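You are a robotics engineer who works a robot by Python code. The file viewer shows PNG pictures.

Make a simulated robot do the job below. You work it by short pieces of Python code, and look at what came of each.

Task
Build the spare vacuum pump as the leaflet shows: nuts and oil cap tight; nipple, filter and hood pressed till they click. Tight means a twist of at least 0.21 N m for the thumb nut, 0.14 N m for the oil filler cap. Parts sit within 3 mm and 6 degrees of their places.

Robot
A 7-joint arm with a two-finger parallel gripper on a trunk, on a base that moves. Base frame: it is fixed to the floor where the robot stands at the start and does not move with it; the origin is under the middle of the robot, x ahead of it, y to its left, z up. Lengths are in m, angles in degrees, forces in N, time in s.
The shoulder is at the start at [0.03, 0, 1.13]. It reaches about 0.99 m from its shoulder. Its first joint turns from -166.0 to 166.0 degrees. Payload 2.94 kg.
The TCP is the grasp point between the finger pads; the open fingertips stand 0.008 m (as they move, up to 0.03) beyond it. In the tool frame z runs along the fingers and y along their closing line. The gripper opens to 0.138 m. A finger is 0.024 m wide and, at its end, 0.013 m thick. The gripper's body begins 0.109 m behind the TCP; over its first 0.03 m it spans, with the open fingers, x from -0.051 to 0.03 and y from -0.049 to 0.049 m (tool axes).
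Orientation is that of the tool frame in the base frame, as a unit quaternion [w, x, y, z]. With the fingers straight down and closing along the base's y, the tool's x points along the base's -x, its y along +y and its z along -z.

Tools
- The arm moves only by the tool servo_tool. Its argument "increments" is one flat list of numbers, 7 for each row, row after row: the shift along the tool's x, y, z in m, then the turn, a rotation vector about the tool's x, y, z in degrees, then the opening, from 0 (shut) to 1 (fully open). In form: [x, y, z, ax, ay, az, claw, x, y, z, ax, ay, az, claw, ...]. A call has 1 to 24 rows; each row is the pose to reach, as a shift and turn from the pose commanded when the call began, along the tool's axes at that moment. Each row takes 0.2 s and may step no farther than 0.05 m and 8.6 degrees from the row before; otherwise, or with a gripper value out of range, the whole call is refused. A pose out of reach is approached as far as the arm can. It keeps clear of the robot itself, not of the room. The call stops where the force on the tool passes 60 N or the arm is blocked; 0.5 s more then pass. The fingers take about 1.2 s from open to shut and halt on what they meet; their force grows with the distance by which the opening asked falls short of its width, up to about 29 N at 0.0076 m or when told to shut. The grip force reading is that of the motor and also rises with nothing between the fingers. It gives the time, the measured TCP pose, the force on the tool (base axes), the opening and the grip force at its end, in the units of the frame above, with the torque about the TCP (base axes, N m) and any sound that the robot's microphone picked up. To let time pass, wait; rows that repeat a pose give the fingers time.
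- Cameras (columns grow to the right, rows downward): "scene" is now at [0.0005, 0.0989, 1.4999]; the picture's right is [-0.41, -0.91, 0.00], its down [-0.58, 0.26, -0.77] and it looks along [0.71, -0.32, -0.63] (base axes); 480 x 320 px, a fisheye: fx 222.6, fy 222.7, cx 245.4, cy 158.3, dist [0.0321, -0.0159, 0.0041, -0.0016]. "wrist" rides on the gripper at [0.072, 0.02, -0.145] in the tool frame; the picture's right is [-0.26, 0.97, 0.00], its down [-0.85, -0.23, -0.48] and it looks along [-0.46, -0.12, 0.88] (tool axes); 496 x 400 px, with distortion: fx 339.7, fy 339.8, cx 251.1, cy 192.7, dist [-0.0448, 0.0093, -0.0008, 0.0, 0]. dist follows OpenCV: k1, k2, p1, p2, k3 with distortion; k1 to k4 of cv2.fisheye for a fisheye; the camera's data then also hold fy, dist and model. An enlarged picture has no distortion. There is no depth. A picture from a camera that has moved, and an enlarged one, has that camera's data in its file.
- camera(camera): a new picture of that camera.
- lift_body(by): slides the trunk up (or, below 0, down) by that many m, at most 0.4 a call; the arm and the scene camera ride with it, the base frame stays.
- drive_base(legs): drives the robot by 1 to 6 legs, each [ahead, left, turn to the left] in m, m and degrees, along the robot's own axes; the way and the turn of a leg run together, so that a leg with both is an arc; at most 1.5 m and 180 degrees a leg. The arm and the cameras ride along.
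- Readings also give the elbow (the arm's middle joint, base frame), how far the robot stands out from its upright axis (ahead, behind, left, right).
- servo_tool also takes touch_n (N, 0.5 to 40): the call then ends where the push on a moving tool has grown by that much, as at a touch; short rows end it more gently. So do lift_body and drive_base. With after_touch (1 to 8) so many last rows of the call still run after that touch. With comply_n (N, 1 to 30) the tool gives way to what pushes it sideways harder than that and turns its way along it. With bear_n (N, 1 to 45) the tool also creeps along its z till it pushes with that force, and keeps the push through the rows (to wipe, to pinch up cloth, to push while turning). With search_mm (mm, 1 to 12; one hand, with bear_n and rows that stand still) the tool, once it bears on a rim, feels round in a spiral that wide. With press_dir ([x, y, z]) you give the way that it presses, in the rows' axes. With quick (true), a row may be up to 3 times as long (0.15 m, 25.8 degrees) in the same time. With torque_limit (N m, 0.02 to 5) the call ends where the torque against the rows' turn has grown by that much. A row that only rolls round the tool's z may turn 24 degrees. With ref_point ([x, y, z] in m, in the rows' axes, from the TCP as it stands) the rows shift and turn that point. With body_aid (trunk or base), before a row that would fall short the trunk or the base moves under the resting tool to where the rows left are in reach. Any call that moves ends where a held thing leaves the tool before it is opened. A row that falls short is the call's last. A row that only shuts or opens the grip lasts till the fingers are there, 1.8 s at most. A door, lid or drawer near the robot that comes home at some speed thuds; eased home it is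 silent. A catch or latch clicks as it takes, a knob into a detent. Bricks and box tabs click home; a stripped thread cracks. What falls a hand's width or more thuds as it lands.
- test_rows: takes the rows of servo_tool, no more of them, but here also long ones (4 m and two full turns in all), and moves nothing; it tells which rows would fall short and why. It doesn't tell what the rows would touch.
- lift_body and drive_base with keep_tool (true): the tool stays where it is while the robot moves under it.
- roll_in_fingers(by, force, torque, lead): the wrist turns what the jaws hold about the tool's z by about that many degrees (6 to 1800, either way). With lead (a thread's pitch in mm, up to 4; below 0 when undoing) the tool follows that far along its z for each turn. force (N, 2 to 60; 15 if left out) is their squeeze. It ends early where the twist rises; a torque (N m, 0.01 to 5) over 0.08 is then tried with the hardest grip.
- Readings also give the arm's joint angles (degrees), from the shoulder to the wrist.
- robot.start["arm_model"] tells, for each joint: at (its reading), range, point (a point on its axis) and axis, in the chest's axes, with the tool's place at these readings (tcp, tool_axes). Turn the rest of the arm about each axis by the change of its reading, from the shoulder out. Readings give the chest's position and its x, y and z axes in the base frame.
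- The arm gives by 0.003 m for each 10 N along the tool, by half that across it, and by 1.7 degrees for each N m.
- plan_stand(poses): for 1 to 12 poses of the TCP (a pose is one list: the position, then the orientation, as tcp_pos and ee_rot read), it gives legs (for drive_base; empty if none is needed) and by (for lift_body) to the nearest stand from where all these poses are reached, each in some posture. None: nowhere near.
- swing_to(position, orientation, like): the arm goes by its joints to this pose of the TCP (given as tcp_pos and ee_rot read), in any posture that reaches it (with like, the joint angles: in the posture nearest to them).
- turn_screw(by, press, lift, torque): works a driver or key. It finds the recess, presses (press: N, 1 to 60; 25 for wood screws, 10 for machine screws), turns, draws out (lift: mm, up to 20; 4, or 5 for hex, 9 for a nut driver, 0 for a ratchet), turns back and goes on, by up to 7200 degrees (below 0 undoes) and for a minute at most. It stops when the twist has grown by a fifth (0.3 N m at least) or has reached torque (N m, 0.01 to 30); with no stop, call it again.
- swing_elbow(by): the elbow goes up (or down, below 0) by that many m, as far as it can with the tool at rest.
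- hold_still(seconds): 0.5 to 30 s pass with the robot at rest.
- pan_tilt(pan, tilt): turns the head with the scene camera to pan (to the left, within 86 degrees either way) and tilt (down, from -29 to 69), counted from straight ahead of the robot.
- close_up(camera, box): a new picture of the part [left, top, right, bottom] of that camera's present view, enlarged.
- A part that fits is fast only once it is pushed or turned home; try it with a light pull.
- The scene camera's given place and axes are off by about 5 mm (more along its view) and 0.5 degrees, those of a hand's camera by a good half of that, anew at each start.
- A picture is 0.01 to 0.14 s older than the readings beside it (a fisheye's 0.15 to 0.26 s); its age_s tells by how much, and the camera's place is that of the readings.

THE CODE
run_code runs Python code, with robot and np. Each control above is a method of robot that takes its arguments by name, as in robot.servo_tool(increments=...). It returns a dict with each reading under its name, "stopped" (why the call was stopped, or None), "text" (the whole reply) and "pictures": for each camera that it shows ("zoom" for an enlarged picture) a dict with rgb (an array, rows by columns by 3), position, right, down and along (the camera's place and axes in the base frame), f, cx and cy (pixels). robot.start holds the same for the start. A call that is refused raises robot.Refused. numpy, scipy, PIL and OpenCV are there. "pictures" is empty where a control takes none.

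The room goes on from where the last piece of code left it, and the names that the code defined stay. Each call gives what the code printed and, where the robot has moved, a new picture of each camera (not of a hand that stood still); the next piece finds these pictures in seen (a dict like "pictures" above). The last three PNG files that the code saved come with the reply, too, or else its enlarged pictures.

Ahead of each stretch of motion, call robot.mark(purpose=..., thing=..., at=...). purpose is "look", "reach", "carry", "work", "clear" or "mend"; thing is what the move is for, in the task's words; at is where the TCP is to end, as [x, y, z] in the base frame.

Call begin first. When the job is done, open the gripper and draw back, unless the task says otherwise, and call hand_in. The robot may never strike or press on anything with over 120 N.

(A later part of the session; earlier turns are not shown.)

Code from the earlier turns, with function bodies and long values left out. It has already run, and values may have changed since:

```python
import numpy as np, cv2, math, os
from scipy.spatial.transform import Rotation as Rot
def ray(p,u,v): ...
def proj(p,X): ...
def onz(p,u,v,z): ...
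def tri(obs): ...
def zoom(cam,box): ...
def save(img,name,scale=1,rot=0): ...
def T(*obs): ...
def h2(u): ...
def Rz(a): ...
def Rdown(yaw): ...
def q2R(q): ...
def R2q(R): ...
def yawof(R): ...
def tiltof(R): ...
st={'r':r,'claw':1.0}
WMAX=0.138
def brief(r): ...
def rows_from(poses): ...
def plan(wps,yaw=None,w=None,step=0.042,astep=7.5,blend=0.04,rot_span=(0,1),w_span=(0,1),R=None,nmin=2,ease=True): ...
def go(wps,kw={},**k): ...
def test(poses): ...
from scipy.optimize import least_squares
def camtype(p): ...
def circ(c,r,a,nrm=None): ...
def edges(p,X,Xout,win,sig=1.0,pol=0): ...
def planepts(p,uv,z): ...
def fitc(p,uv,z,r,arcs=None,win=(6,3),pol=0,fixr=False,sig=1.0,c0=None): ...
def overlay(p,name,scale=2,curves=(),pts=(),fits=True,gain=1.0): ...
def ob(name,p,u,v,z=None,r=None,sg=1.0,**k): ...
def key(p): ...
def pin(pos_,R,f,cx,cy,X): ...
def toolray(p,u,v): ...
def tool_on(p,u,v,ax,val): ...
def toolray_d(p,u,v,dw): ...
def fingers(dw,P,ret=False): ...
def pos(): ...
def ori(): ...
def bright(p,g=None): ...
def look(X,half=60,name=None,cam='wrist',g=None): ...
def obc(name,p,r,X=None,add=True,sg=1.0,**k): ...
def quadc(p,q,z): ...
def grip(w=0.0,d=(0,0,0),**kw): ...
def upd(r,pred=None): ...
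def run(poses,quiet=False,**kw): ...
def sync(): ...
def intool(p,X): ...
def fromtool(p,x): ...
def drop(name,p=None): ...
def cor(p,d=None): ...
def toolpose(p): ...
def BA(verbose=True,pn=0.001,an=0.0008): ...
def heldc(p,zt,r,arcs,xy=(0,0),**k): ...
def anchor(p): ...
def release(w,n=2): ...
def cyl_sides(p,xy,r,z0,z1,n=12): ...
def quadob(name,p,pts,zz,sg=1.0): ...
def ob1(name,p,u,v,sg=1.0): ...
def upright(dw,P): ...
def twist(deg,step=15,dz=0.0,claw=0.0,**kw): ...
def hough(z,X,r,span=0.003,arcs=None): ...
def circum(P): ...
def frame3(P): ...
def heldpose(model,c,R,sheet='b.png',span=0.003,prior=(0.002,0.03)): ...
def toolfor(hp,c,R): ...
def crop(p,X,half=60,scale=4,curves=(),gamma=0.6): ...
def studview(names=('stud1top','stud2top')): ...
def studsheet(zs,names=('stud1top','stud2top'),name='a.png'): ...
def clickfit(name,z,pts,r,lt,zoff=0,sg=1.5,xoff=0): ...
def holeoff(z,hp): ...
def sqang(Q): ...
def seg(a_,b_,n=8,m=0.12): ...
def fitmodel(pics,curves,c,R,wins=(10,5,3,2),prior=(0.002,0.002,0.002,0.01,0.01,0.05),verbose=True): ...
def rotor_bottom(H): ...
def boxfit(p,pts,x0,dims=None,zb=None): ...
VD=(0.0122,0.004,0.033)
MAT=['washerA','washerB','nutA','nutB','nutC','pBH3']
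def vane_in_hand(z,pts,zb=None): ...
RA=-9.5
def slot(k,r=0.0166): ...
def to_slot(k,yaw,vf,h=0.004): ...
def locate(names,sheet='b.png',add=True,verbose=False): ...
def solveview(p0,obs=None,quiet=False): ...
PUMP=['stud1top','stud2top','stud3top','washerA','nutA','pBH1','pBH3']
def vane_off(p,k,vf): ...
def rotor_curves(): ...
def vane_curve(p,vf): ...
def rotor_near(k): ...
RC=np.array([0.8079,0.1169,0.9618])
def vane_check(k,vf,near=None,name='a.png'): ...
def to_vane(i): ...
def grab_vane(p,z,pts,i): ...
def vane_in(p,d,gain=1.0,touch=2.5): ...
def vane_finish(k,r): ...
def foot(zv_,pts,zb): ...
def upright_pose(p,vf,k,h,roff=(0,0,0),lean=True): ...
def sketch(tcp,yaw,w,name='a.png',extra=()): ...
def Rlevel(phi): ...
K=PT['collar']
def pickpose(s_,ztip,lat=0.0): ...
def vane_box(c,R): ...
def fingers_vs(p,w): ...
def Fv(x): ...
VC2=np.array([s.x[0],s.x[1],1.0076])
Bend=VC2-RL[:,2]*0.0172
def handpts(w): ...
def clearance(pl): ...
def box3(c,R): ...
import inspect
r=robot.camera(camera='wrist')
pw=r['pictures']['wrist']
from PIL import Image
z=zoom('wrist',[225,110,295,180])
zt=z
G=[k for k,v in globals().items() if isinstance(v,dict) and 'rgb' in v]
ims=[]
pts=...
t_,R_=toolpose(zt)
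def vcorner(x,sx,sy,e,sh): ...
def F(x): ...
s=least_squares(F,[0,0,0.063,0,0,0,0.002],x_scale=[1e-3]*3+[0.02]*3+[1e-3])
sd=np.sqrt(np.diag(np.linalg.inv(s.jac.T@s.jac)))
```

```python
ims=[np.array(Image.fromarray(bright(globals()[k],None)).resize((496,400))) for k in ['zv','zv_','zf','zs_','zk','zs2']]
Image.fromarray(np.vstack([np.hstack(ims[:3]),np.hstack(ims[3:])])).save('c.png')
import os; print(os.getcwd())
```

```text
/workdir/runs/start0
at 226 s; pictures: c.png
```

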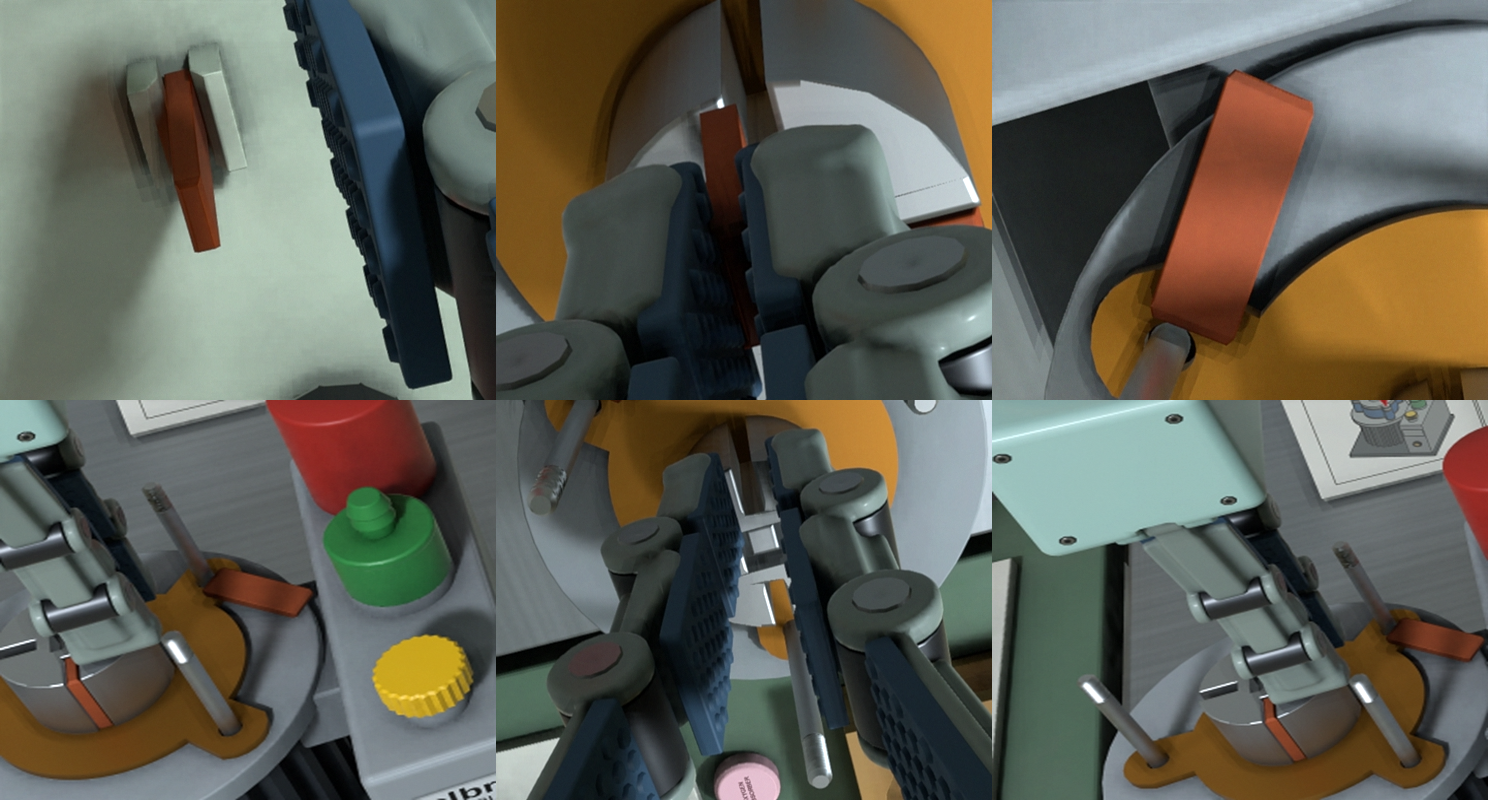

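```python
zs3=look(np.array([0.835,-0.012,1.005]),18,'a.png',cam='scene')
print(zs3['position'],zs3['along'],zs3['f'])
zh2=zoom('wrist',[140,90,290,210]); zh2['cam']='wrist'
def circ3(c,r,n=60): 
    a=np.linspace(0,2*np.pi,n); return np.c_[c[0]+r*np.cos(a),c[1]+r*np.sin(a),np.full(n,c[2])]
overlay(zh2,'b.png',curves=[circ3([K[0],K[1],q],0.0223) for q in (1.0056,0.998,0.98,0.95)],gain=1.5)
```

```text
[0.363  0.0471 1.4997] [ 0.6394 -0.4353 -0.6338] 1790.6
at 226 s; pictures: a.png, b.png
```

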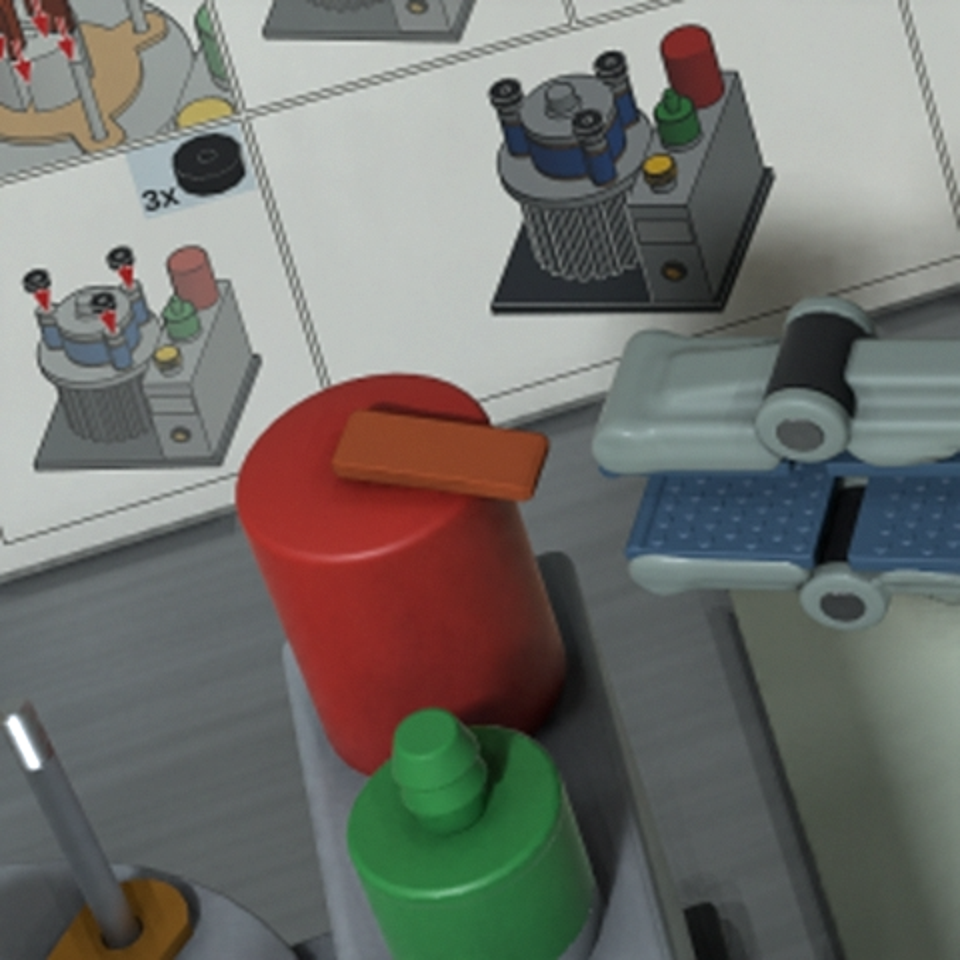

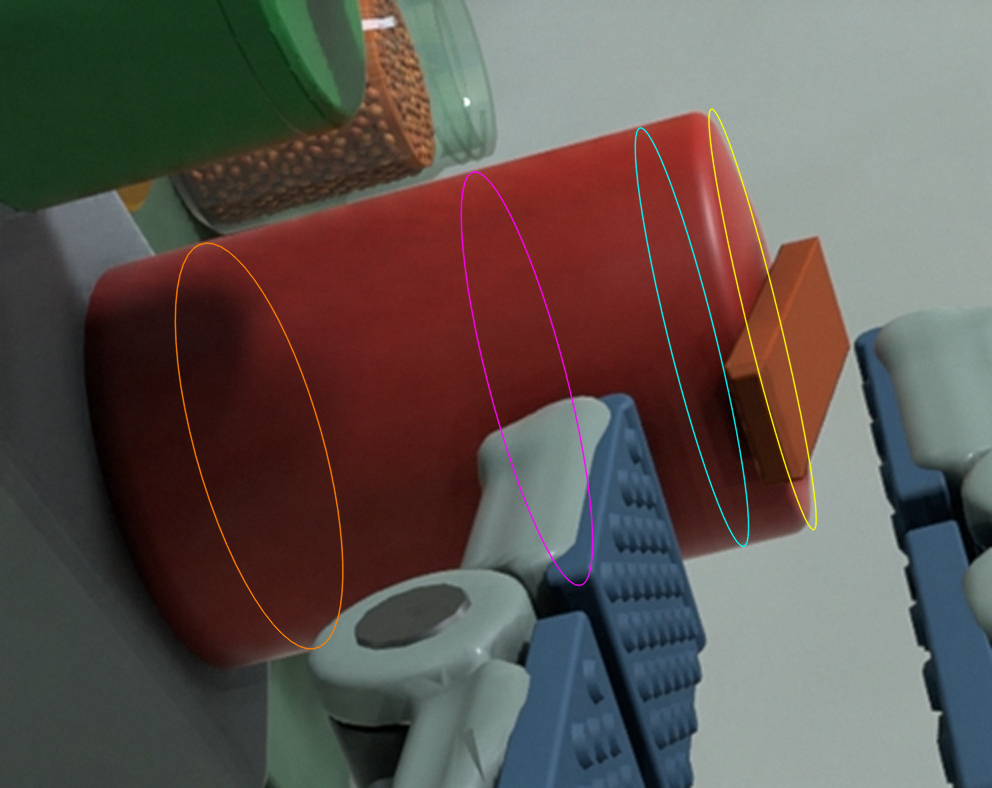

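```python
zs4=look(np.array([0.835,-0.012,1.005]),10,None,cam='scene')
t_,R_=toolpose(zt)
def tl(X): return np.round(R_.T@(X-t_)*1e3,1)
pc=cor(zs3)
for nm,(u,v),y in [('lowpad near tip',(627,551),-0.0095),('uppad near tip',(603,472),0.0095),('vane free near top',(531,487),0.000),('vane free far top',(549,436),0.000),('vane far near top',(333,464),0.007),('vane far far top',(354,411),0.007)]:
    print(nm,tl(onz(pc,h2(u),h2(v),t_[2]+y)))
x=s.x
cv_=[t_+R_@np.array([vcorner(x,sx,sy,e,0) for sx,sy,e in [(1,1,'far'),(-1,1,'far'),(-1,1,'end'),(1,1,'end'),(1,1,'far')]]).T.reshape(3,-1).T.T.T[i] for i in range(5)]
pad=lambda y:np.array([t_+R_@[a,y,b] for a,b in [(0.012,0.0),(0.012,0.0305),(-0.012,0.0305),(-0.012,0)]])
overlay(zs4,'a.png',curves=[np.array(cv_),pad(-0.0093),pad(0.0093),circ3([K[0],K[1],1.002],0.0223)],gain=1.3)
```

```text
lowpad near tip [12.  -9.3 28.5]
uppad near tip [ 9.9  9.7 29.5]
vane free near top [ 5.7  0.3 45.5]
vane free far top [-6.3  0.3 45.6]
vane far near top [ 7.4  7.5 78.7]
vane far far top [-5.   7.5 78.9]
at 226 s; pictures: a.png
```

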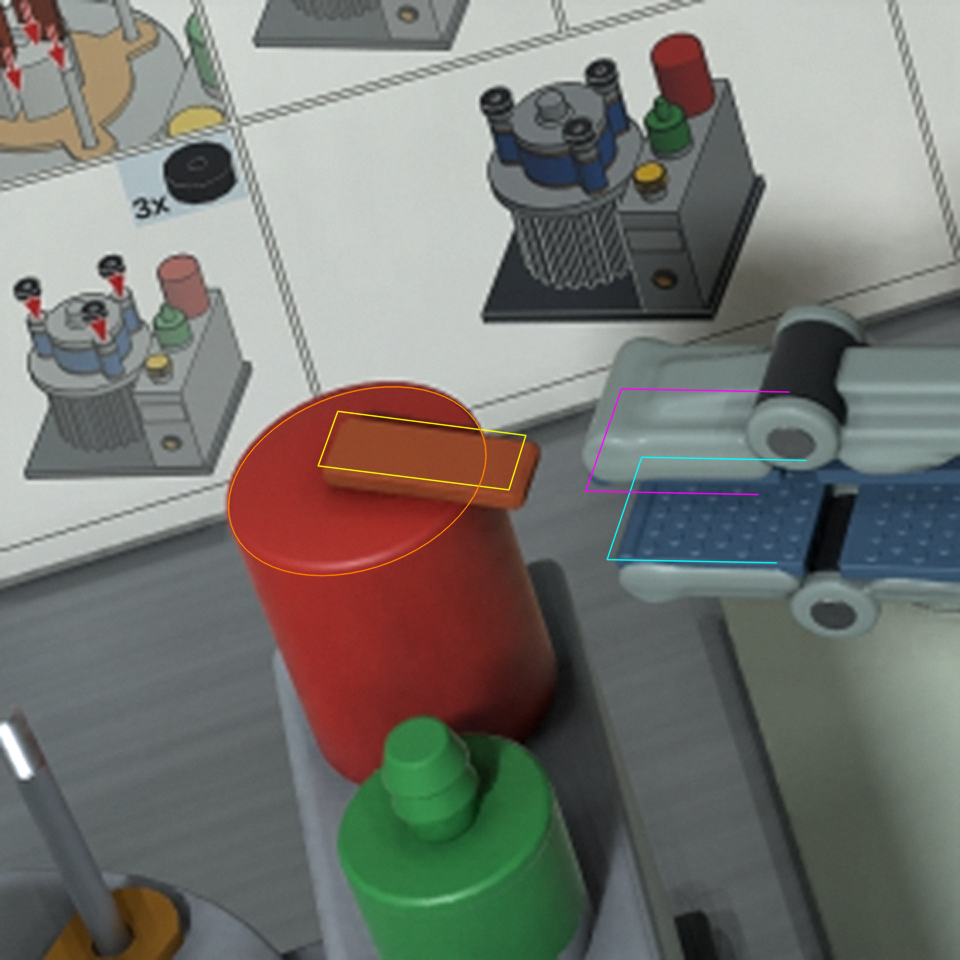

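```python
t_,R_=toolpose(zt); anchor(zt)
tg=t_+R_@[-0.0012,0.0015,0.0235]
robot.mark(purpose='mend',thing='vane',at=list(tg))
p0=pos()
r=run([(p0+(tg-p0)*f,ori(),st['claw']) for f in (0.2,0.45,0.68,0.84,0.94,1.0)],touch_n=2.5)
p=sync(); z=zoom('wrist',[215,105,305,180]); z['cam']='wrist'; save(bright(z,None),'a.png',2)
zs3=look(np.array([0.835,-0.012,1.005]),18,'b.png',cam='scene')
```

```text
t 227.8 stop: None | pos [0.8198, -0.0359, 1.0076] yaw -35.2 tilt [33.07 46.79] | F [-0.3, 0.1, 0.0] M [0.01, -0.01, 0.01] | w 0.0187 g 0.0 | q [43.6, 48.5, 19.8, 128.2, 83.5, 75.6, -83.5] el [0.5555, -0.28, 1.3445]
   >> joints allow a turn about the tool's z of: [250.0, -90.0]
at 228 s; pictures: scene, wrist, a.png, b.png
```

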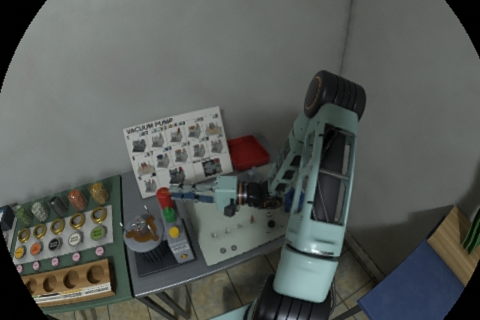

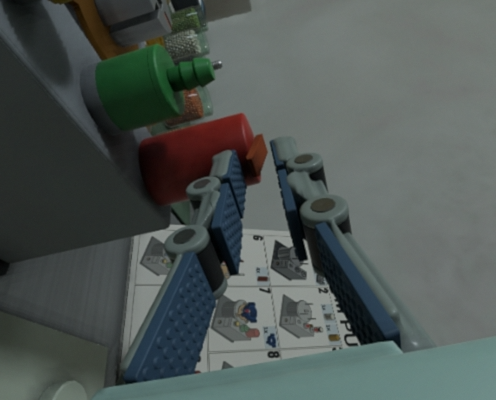

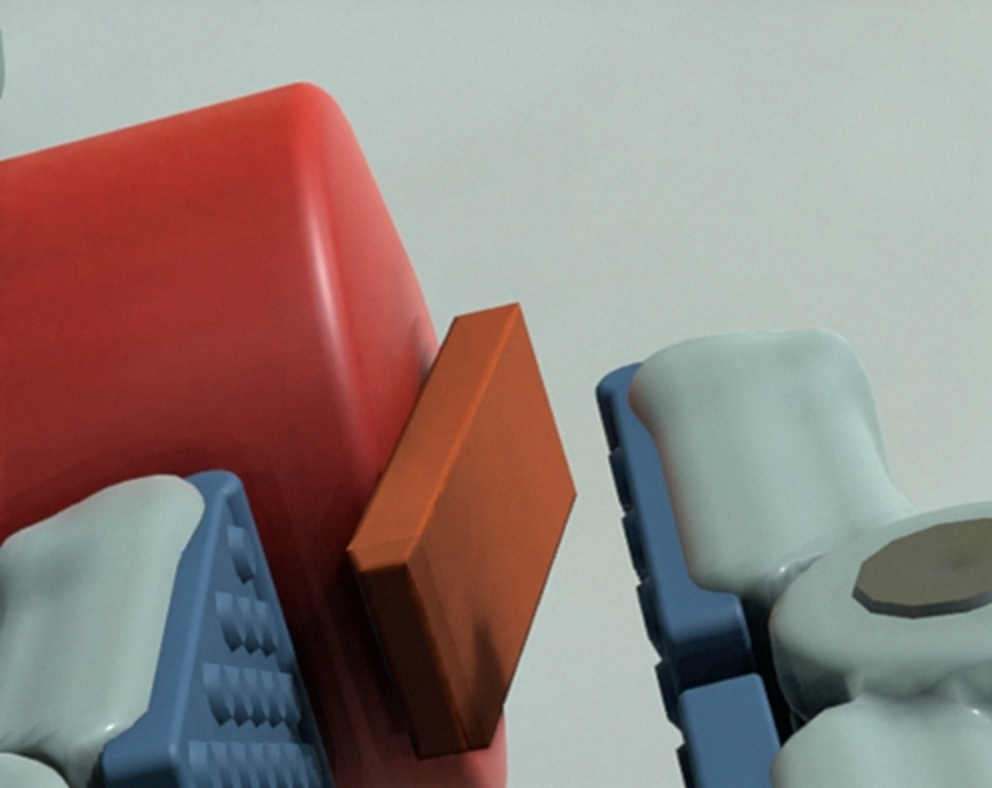

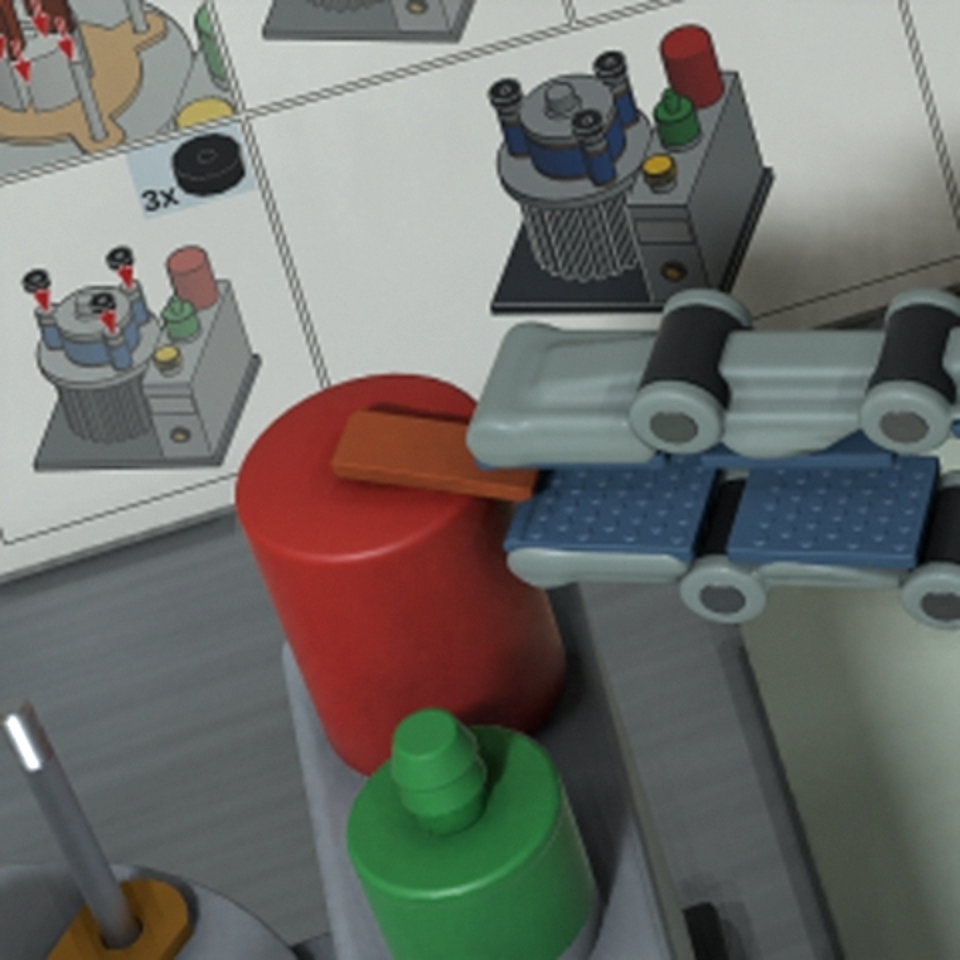

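```python
t2,R2=toolpose(z); pc=cor(zs3)
for nm,(u,v),y in [('lowpad near tip',(504,548),-0.0095),('vane free near top',(531,487),-0.001),('vane far near top',(333,464),0.006)]:
    print(nm,np.round(R2.T@(onz(pc,h2(u),h2(v),t2[2]+y)-t2)*1e3,1))
pts=[((1,-1,'far'),455,318),((1,1,'far'),520,303),((-1,1,'far'),577,495),((1,-1,'sh'),347,551),((1,1,'sh'),418,537),((-1,1,'sh'),497,730)]
def F(x): return np.concatenate([proj(cor(z),t2+R2@vcorner(x,*k,0.0025))[0]-[h2(u),h2(v)] for k,u,v in pts]+[[(x[2]-0.0395)/0.0003]])
s=least_squares(F,[0,0,0.04,0,0,0],x_scale=[1e-3]*3+[0.02]*3)
print(np.round(s.x[:3]*1e3,2),np.round(np.degrees(s.x[3:6]),1),np.round(s.fun,1))
```

```text
lowpad near tip [13.7 -9.3 26.7]
vane free near top [ 6.7 -0.8 22. ]
vane far near top [ 8.3  6.4 55.2]
[ 1.52  0.49 39.64] [-11.7   0.9  -3.7] [-0.8  1.2 -1.1  0.5  1.8 -2.2  0.3 -0.9  1.1 -2.3 -1.3  3.7  0.5]
at 228 s; pictures: none, as the robot has not moved
```

```python
t_,R_=toolpose(zt)
for nm,(u,v),y in [('lowpad near tip',(504,548),-0.0085),('uppad near tip',(478,463),0.0105),('vane free near top',(531,487),0.0),('hood near rim',(300,557),-0.004),('hood left',(236,490),-0.005),('hood right side',(541,580),-0.03)]:
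    print(nm,np.round(R_.T@(onz(pc,h2(u),h2(v),t_[2]+y)-t_)*1e3,1))
# hood axis from its two side edges in the scene picture
L_=[(243,520),(290,652),(330,750)]; R__=[(520,505),(541,578),(563,650)]
def Fh(k):
    res=[]
    for u,v in L_+R__:
        X=onz(pc,h2(u),h2(v),0.98); o=np.array(pc['position']); d=(X-o)[:2]; d/=np.linalg.norm(d)
        res.append(abs(d[0]*(k[1]-o[1])-d[1]*(k[0]-o[0]))-0.0223)
    return np.r_[np.array(res)*1e3,(k[0]-K[0])/0.002]
sh=least_squares(Fh,K[:2]); print(sh.x,np.round(sh.fun,2),np.round(R_.T@(np.r_[sh.x,1.005]-t_)*1e3,1))
print(np.round(R_.T@(t2-t_)*1e3,1))
```

```text
lowpad near tip [12.7 -8.1 50.2]
uppad near tip [ 9.3 10.9 51.6]
vane free near top [ 5.6  0.3 45.5]
hood near rim [19.4 -3.4 83.4]
hood left [  3.7  -4.3 100.5]
hood right side [  2.5 -29.7  51.1]
[0.8501 0.0082] [-0.37  0.55  0.45  0.58  0.14 -0.08 -0.12] [-1.3 -1.5 78.4]
[-1.3  1.  23.6]
at 228 s; pictures: none, as the robot has not moved
```

```python
p0=pos(); tg=p0+ori()@[0.001,0.0005,0.003]
r=run([(p0+(tg-p0)*0.6,ori(),0.0165/WMAX),(tg,ori(),0.0135/WMAX)],touch_n=2.5)
if not r['stopped']:
    r=run([(tg,ori(),q/WMAX) for q in (0.010,0.0068,0.0036,0)])
p=sync(); z=zoom('wrist',[215,105,305,180]); z['cam']='wrist'; save(bright(z,None),'a.png',2)
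zs3=look(np.array([0.835,-0.012,1.005]),18,'b.png',cam='scene')
```

```text
t 228.7 stop: None | pos [0.8202, -0.0325, 1.009] yaw -35.3 tilt [33.05 46.8 ] | F [0.8, -0.7, 1.1] M [0.04, -0.02, 0.0] | w 0.0134 g 0.0 | q [43.4, 48.3, 20.0, 128.4, 84.0, 75.3, -83.6] el [0.5576, -0.28, 1.3461]
   >> joints allow a turn about the tool's z of: [250.0, -90.0]
t 235.3 stop: None | pos [0.8203, -0.0325, 1.009] yaw -35.3 tilt [33.05 46.8 ] | F [0.5, -0.1, 0.2] M [0.0, -0.04, -0.01] | w 0.0043 g 5.3 | q [43.4, 48.3, 20.0, 128.4, 84.0, 75.4, -83.6] el [0.5576, -0.28, 1.3461]
   >> mean force: [-0.04, -0.06, 0.06]
   >> joints allow a turn about the tool's z of: [250.0, -90.0]
at 235 s; pictures: scene, wrist, a.png, b.png
```

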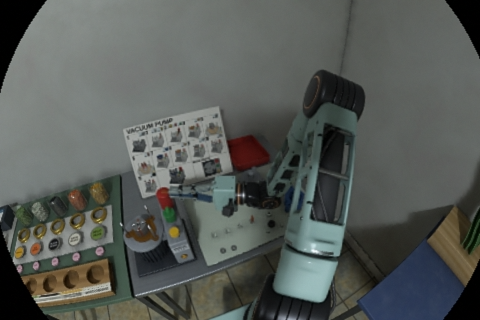

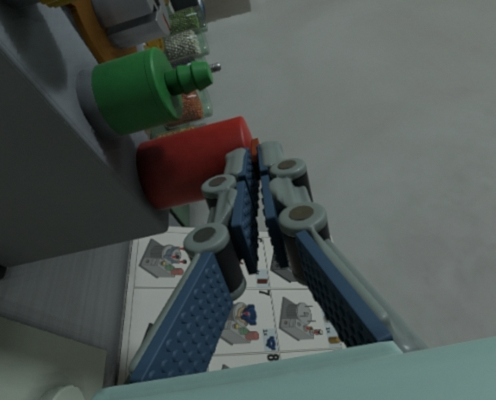

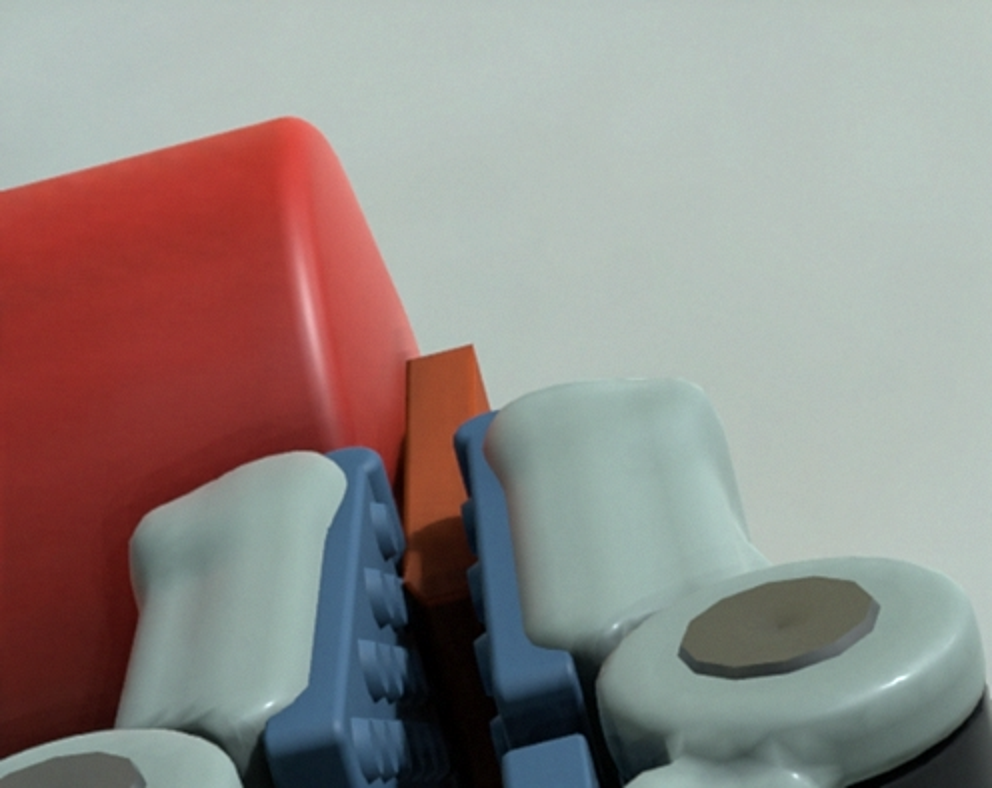

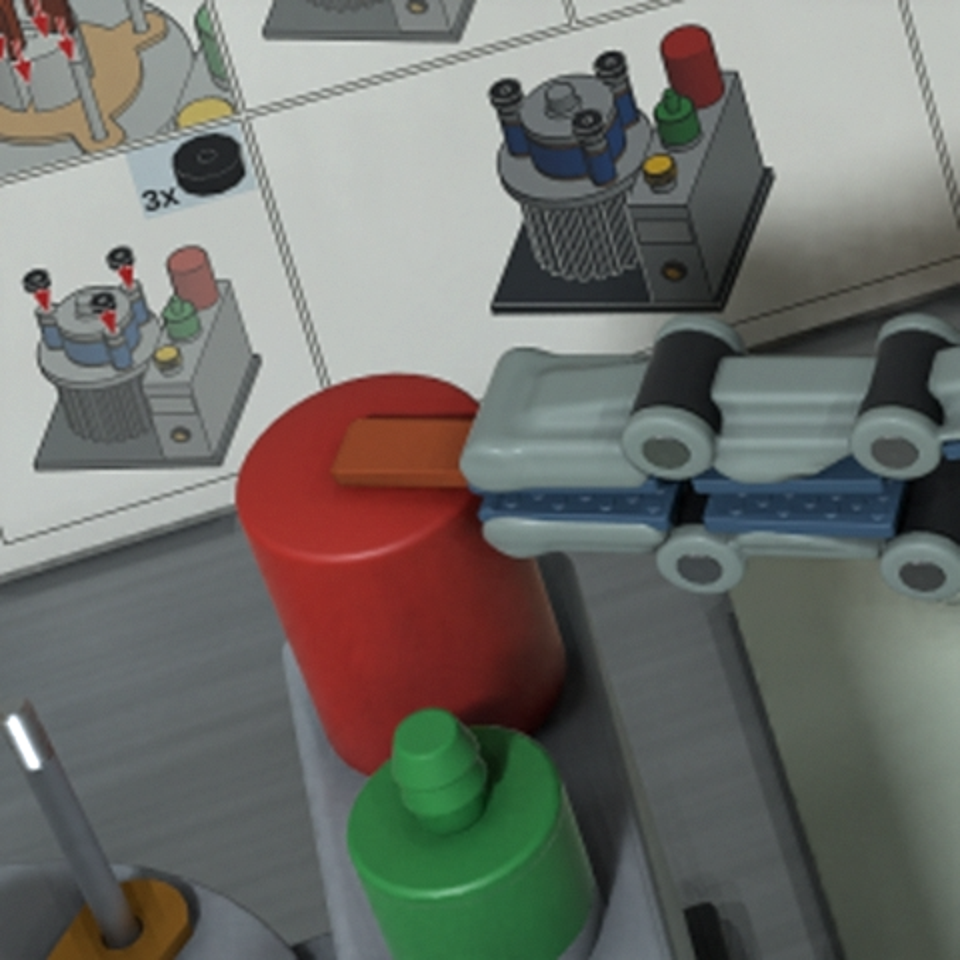

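```python
t2,R2=toolpose(z); pc=cor(zs3)
for nm,(u,v),y in [('lowpad near tip',(478,513),-0.003),('vane far near top',(332,469),0.002),('vane far far top',(354,420),0.002),('near edge',(462,473),0.002),('far edge',(468,421),0.002)]:
    print(nm,np.round(R2.T@(onz(pc,h2(u),h2(v),t2[2]+y)-t2)*1e3,1))
for zb in (0.054,0.055,0.056,0.057):
    vf=foot(z,[(406,361),(473,344)],zb); print(zb)
print(np.round(tool_on(z,h2(405),h2(588),2,0.0252)*1e3,2))
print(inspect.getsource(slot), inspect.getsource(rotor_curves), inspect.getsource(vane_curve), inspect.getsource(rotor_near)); print(PUMP, MAT)
```

```text
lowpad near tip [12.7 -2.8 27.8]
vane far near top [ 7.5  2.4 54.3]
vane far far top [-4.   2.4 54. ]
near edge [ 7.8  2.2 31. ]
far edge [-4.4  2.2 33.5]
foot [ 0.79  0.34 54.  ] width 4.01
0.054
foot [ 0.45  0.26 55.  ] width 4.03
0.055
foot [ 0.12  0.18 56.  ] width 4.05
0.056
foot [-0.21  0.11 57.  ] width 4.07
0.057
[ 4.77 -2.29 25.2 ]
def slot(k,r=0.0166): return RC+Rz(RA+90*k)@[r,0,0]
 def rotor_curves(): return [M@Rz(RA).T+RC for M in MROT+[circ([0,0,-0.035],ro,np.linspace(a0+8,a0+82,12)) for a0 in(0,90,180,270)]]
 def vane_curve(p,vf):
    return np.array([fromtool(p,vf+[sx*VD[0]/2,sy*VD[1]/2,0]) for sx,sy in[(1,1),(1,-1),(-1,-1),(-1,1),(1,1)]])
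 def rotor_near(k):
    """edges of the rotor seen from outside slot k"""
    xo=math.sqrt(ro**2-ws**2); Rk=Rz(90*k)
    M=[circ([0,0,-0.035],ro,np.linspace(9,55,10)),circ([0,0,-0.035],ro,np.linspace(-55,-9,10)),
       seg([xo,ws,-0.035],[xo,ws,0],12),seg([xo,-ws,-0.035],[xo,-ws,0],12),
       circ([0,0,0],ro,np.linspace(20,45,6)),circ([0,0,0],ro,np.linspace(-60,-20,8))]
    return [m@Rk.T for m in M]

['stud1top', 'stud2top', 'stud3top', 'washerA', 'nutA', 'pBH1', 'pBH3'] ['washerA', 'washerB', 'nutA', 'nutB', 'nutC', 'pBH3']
at 235 s; pictures: none, as the robot has not moved
```

```python
vf=foot(z,[(406,361),(473,344)],0.0558)
def lean_R(k,deg):
    # top of the vane leans outward by deg
    out=Rz(RA+90*k)@[1,0,0]; ax=np.cross([0,0,1.],out)
    return Rot.from_rotvec(ax*np.radians(deg)).as_matrix()@Rdown(RA+90*(k%2))
Rt=lean_R(3,0.8); T3=slot(3,0.0170)+[0,0,0.004]-Rt@vf; print(T3)
p0=pos()
pl=plan([p0+[0,0,0.035],[0.812,0.02,1.088],[T3[0],T3[1],1.085],T3],R=Rt,blend=[0.015,0.04,0.025],rot_span=(0.07,0.80))
print(len(pl))
for P_,R__,c in pl: print(np.round(P_,4),'foot',np.round(P_+R__@vf,4),'cam',np.round(P_+R__@[0.072,0.02,-0.145],3))
test(pl[:24])
```

```text
foot [ 0.19  0.2  55.8 ] width 4.05
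[0.8052 0.0995 1.0216]
27
[ 0.8194 -0.0332  1.012 ] foot [0.8515 0.0125 1.0119] cam [ 0.677 -0.11   1.033]
[ 0.8194 -0.0332  1.0192] foot [0.8515 0.0125 1.0191] cam [ 0.677 -0.11   1.04 ]
[ 0.8194 -0.0332  1.0285] foot [0.85   0.0134 1.0273] cam [ 0.679 -0.114  1.05 ]
[ 0.8192 -0.0317  1.0375] foot [0.8459 0.0171 1.0331] cam [ 0.685 -0.122  1.061]
[ 0.8186 -0.0276  1.0457] foot [0.8415 0.0227 1.0378] cam [ 0.692 -0.126  1.073]
[ 0.8178 -0.0217  1.0528] foot [0.8368 0.0294 1.0411] cam [ 0.698 -0.128  1.085]
[ 0.8169 -0.0149  1.059 ] foot [0.8321 0.0364 1.0432] cam [ 0.705 -0.128  1.096]
[ 0.8159 -0.0079  1.0649] foot [0.8275 0.043  1.045 ] cam [ 0.712 -0.126  1.108]
[ 0.8149 -0.0006  1.0704] foot [0.8232 0.0491 1.0464] cam [ 0.719 -0.123  1.121]
[0.8139 0.0072 1.0753] foot [0.8191 0.0551 1.0471] cam [ 0.727 -0.118  1.134]
[0.8129 0.0155 1.0792] foot [0.8154 0.061  1.047 ] cam [ 0.734 -0.111  1.146]
[0.812  0.0241 1.0823] foot [0.8121 0.0666 1.0461] cam [ 0.74  -0.102  1.157]
[0.8111 0.0331 1.0846] foot [0.8093 0.072  1.0446] cam [ 0.747 -0.091  1.168]
[0.8102 0.0422 1.0859] foot [0.8069 0.0771 1.0425] cam [ 0.753 -0.079  1.178]
[0.8093 0.0513 1.0865] foot [0.8051 0.0819 1.04  ] cam [ 0.758 -0.066  1.188]
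[0.8085 0.0605 1.0865] foot [0.8038 0.0864 1.0372] cam [ 0.763 -0.051  1.196]
[0.8077 0.0697 1.0861] foot [0.803  0.0906 1.0346] cam [ 0.767 -0.035  1.204]
[0.807  0.0789 1.0854] foot [0.8027 0.0946 1.0321] cam [ 0.77  -0.018  1.211]
[0.8062 0.0874 1.082 ] foot [0.8029 0.0979 1.0273] cam [ 0.772 -0.001  1.215]
[0.8057 0.0936 1.0753] foot [0.8039 0.0989 1.0198] cam [0.773 0.015 1.214]
[0.8054 0.0972 1.0669] foot [0.8053 0.0978 1.0111] cam [0.773 0.027 1.211]
[0.8052 0.099  1.0578] foot [0.8051 0.0996 1.002 ] cam [0.773 0.029 1.202]
[0.8052 0.0995 1.0486] foot [0.8051 0.1001 0.9928] cam [0.773 0.03  1.193]
[0.8052 0.0995 1.0394] foot [0.8051 0.1001 0.9836] cam [0.773 0.03  1.183]
[0.8052 0.0995 1.0301] foot [0.8051 0.1001 0.9743] cam [0.773 0.03  1.174]
[0.8052 0.0995 1.0241] foot [0.8051 0.1001 0.9683] cam [0.773 0.03  1.168]
[0.8052 0.0995 1.0216] foot [0.8051 0.1001 0.9658] cam [0.773 0.03  1.166]
every row is in reach
at 235 s; pictures: scene, wrist
```

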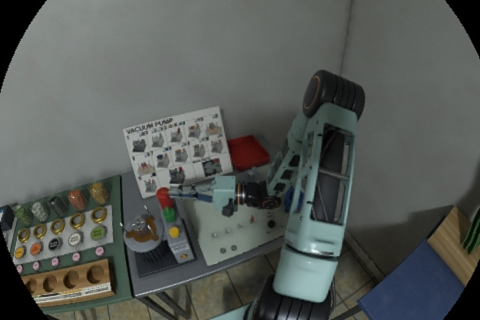

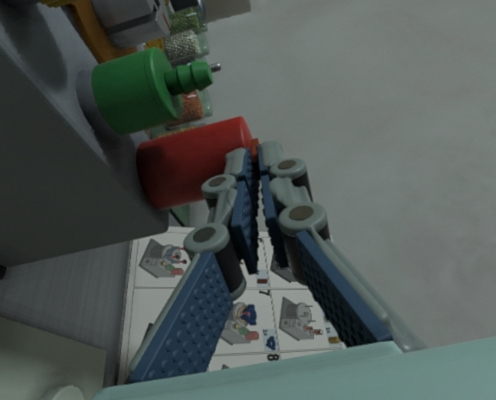

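```python
pl=plan([p0+[0,0,0.035],[0.812,0.02,1.085],[T3[0],T3[1],1.082],T3],R=Rt,blend=[0.015,0.04,0.025],rot_span=(0.08,0.84),astep=8.4)
print(len(pl))
robot.mark(purpose='mend',thing='vane',at=list(T3))
r=run(pl)
p=locate(PUMP,sheet=None); zv_=look(slot(3)+[0,0,0.002],55)
d=vane_off(p,3,vf)
h=fitmodel(zv_,rotor_near(3),RC,Rz(RA),prior=(0.002,0.002,0.0003,0.001,0.001,0.02),wins=(6,3,2),verbose=True); print('rotor seen off by mm',np.round((h['c']-RC)*1e3,2))
zv_['_fits']=[]; overlay(zv_,'a.png',gain=1.4,curves=rotor_curves()+[vane_curve(p,vf)])
zs3=look(slot(3)+[0,0,0.002],18,'b.png',cam='scene')
```

```text
24
t 240.6 stop: None | pos [0.806, 0.0987, 1.0205] yaw 80.5 tilt [0.26 1.12] | F [0.2, 0.2, 0.0] M [-0.02, -0.01, -0.01] | w 0.0043 g 5.8 | q [-7.9, 20.0, 25.7, 105.6, -9.1, 55.9, -53.2] el [0.5263, -0.0448, 1.4563]
   >> joints allow a turn about the tool's z of: [240.0, -160.0]
  marks ['stud1top', 'stud2top']
view: tool [0.8061 0.0986 1.0222] yaw 80.57 tilt [0.29 1.23] corr mm [-1.16  0.26 -0.28] sd [0.16 0.15 0.2 ] res [0.7 0.7]
vane foot - slot (out, across, up) mm [0.7  1.1  4.62]
part at [0.808  0.1174 0.9619] yaw -9.06 lean [0.34 0.05] in tool mm [-17.56   1.25  60.75] sd [0.1  0.14 0.32] [0.14 0.2  0.3 ] med res 0.22
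rotor seen off by mm [0.13 0.54 0.07]
at 241 s; pictures: scene, wrist, s.png, a.png, b.png
```

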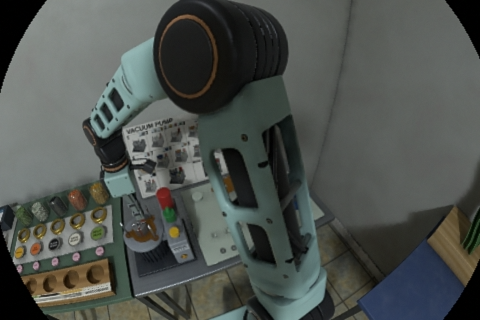

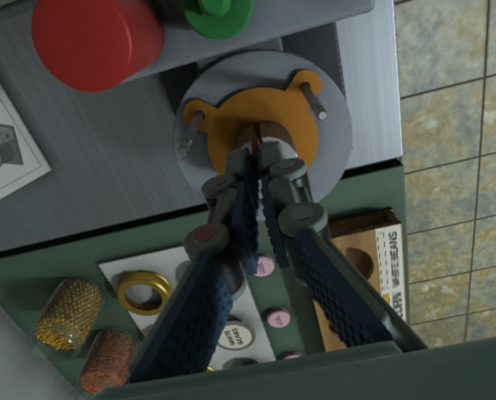

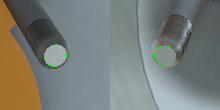

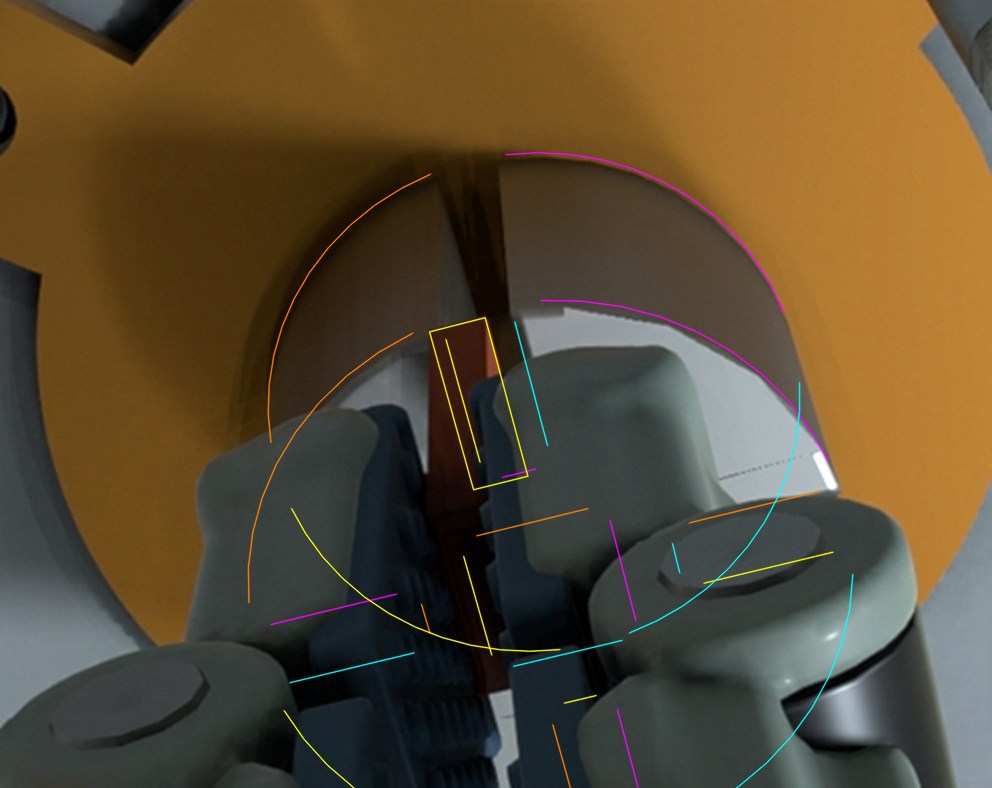

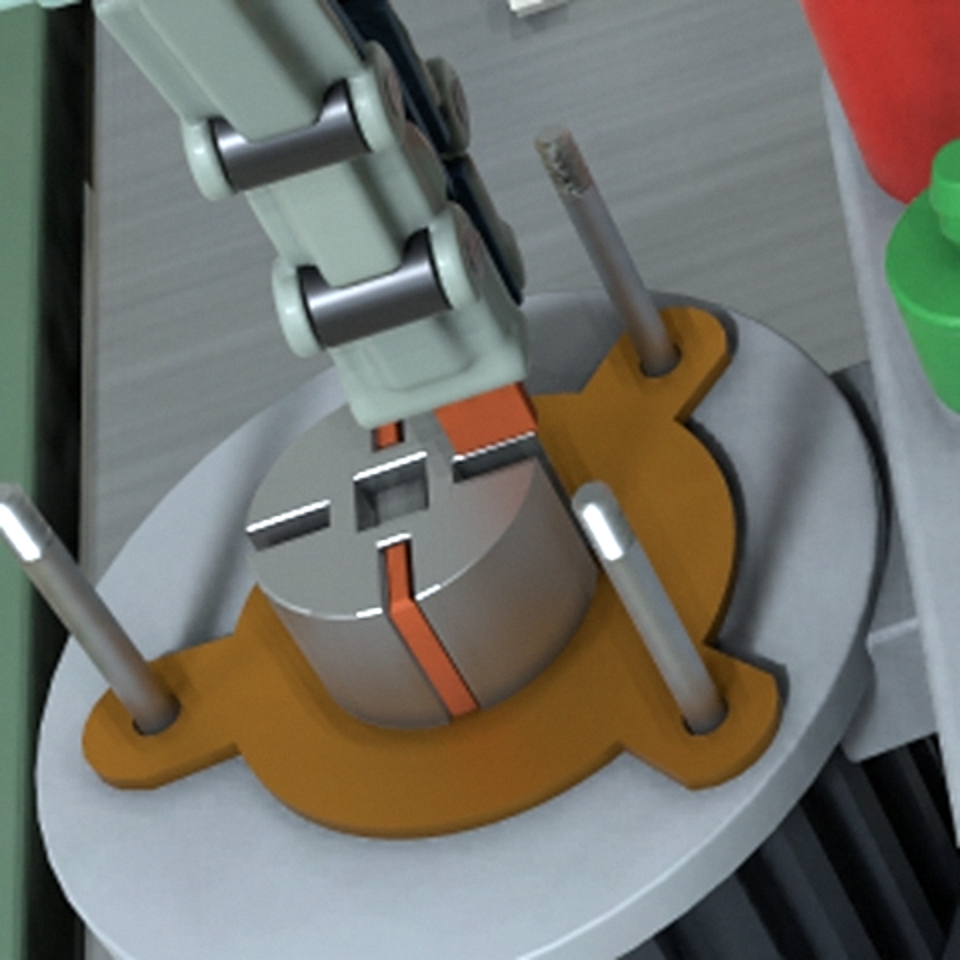

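```python
pc=cor(zs3)
def inrot(X,k): return np.round(Rz(-(RA+90*k))@(X-RC)*1e3,2)
for nm,(u,v),dz in [('slot3 inner far',(453,462),0),('slot3 inner near',(458,480),0),('slot3 outer near',(538,458),0),('slot1 inner far',(329,503),0),('slot1 inner near',(331,523),0),('slot1 outer far',(247,529),0),('slot1 outer near',(255,548),0),('vane inner foot',(457,455),0.0046),('vane outer foot',(537,430),0.0046),('vane inner up',(435,410),0.016),('vane outer up',(521,383),0.016)]:
    print(nm,inrot(onz(pc,h2(u),h2(v),RC[2]+dz),3))
im=Image.fromarray(bright(zs3,None)).crop((200,170,290,260)).resize((900,900),Image.BICUBIC); im.save('a.png')
```

```text
slot3 inner far [8.99 2.82 0.  ]
slot3 inner near [ 9.55 -1.18  0.  ]
slot3 outer near [22.07 -2.27  0.  ]
slot1 inner far [-10.26   3.06   0.  ]
slot1 inner near [-10.1  -1.1   0. ]
slot1 outer far [-22.78   3.44   0.  ]
slot1 outer near [-21.66  -0.9    0.  ]
vane inner foot [10.84  0.25  4.6 ]
vane outer foot [23.37 -0.2   4.6 ]
vane inner up [10.9   1.54 16.  ]
vane outer up [24.22  1.17 16.  ]
at 241 s; pictures: a.png
```

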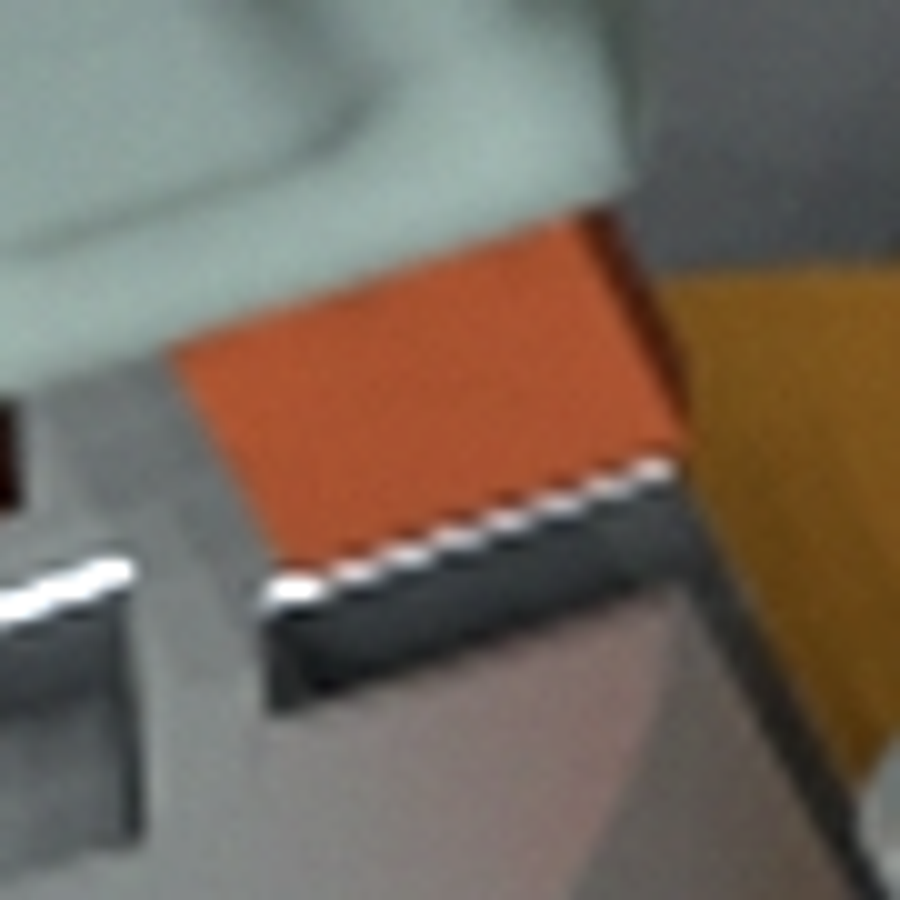

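```python
def vane_scene(k,name='b.png',box=None):
    zs=look(slot(k)+[0,0,0.002],18,None,cam='scene'); u,v=proj(cor(zs),slot(k)+[0,0,0.002])[0]
    Image.fromarray(bright(zs,None)).crop((int(u)-60,int(v)-60,int(u)+60,int(v)+60)).resize((960,960),Image.BICUBIC).save(name); return zs
d=Rz(RA+270)@np.array([0.0007,0.0010,0])
r=vane_in(p,d)
p,zv_,d=vane_check(3,vf,near=3)
zs3=vane_scene(3)
```

```text
t 241.9 stop: stopped in row 4: the force on the tool changed by as much as was asked; the commanded pose now lies on the row's line, as far along as the tool got | pos [0.8074, 0.1007, 1.0184] yaw 80.5 tilt [0.26 1.12] | F [0.6, -0.3, 1.0] M [0.03, 0.0, 0.01] | w 0.0043 g 5.3 | q [-8.2, 20.4, 25.7, 105.7, -9.3, 55.5, -53.0] el [0.5295, -0.0455, 1.457]
   >> joints allow a turn about the tool's z of: [240.0, -160.0]
   >> stopped in row 4: the force on the tool changed by as much as was asked; the commanded pose now lies on the row's line, as far along as the tool got
  marks ['stud1top', 'stud2top']
view: tool [0.8067 0.0998 1.0186] yaw 80.51 tilt [0.3  1.25] corr mm [ 0.62  0.22 -0.31] sd [0.15 0.15 0.19] res [0.2 0.2]
vane foot - slot (out, across, up) mm [-0.6   1.53  0.96]
rotor seen off by mm [0.18 0.6  0.04]
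at 242 s; pictures: scene, wrist, s.png, a.png, b.png
```

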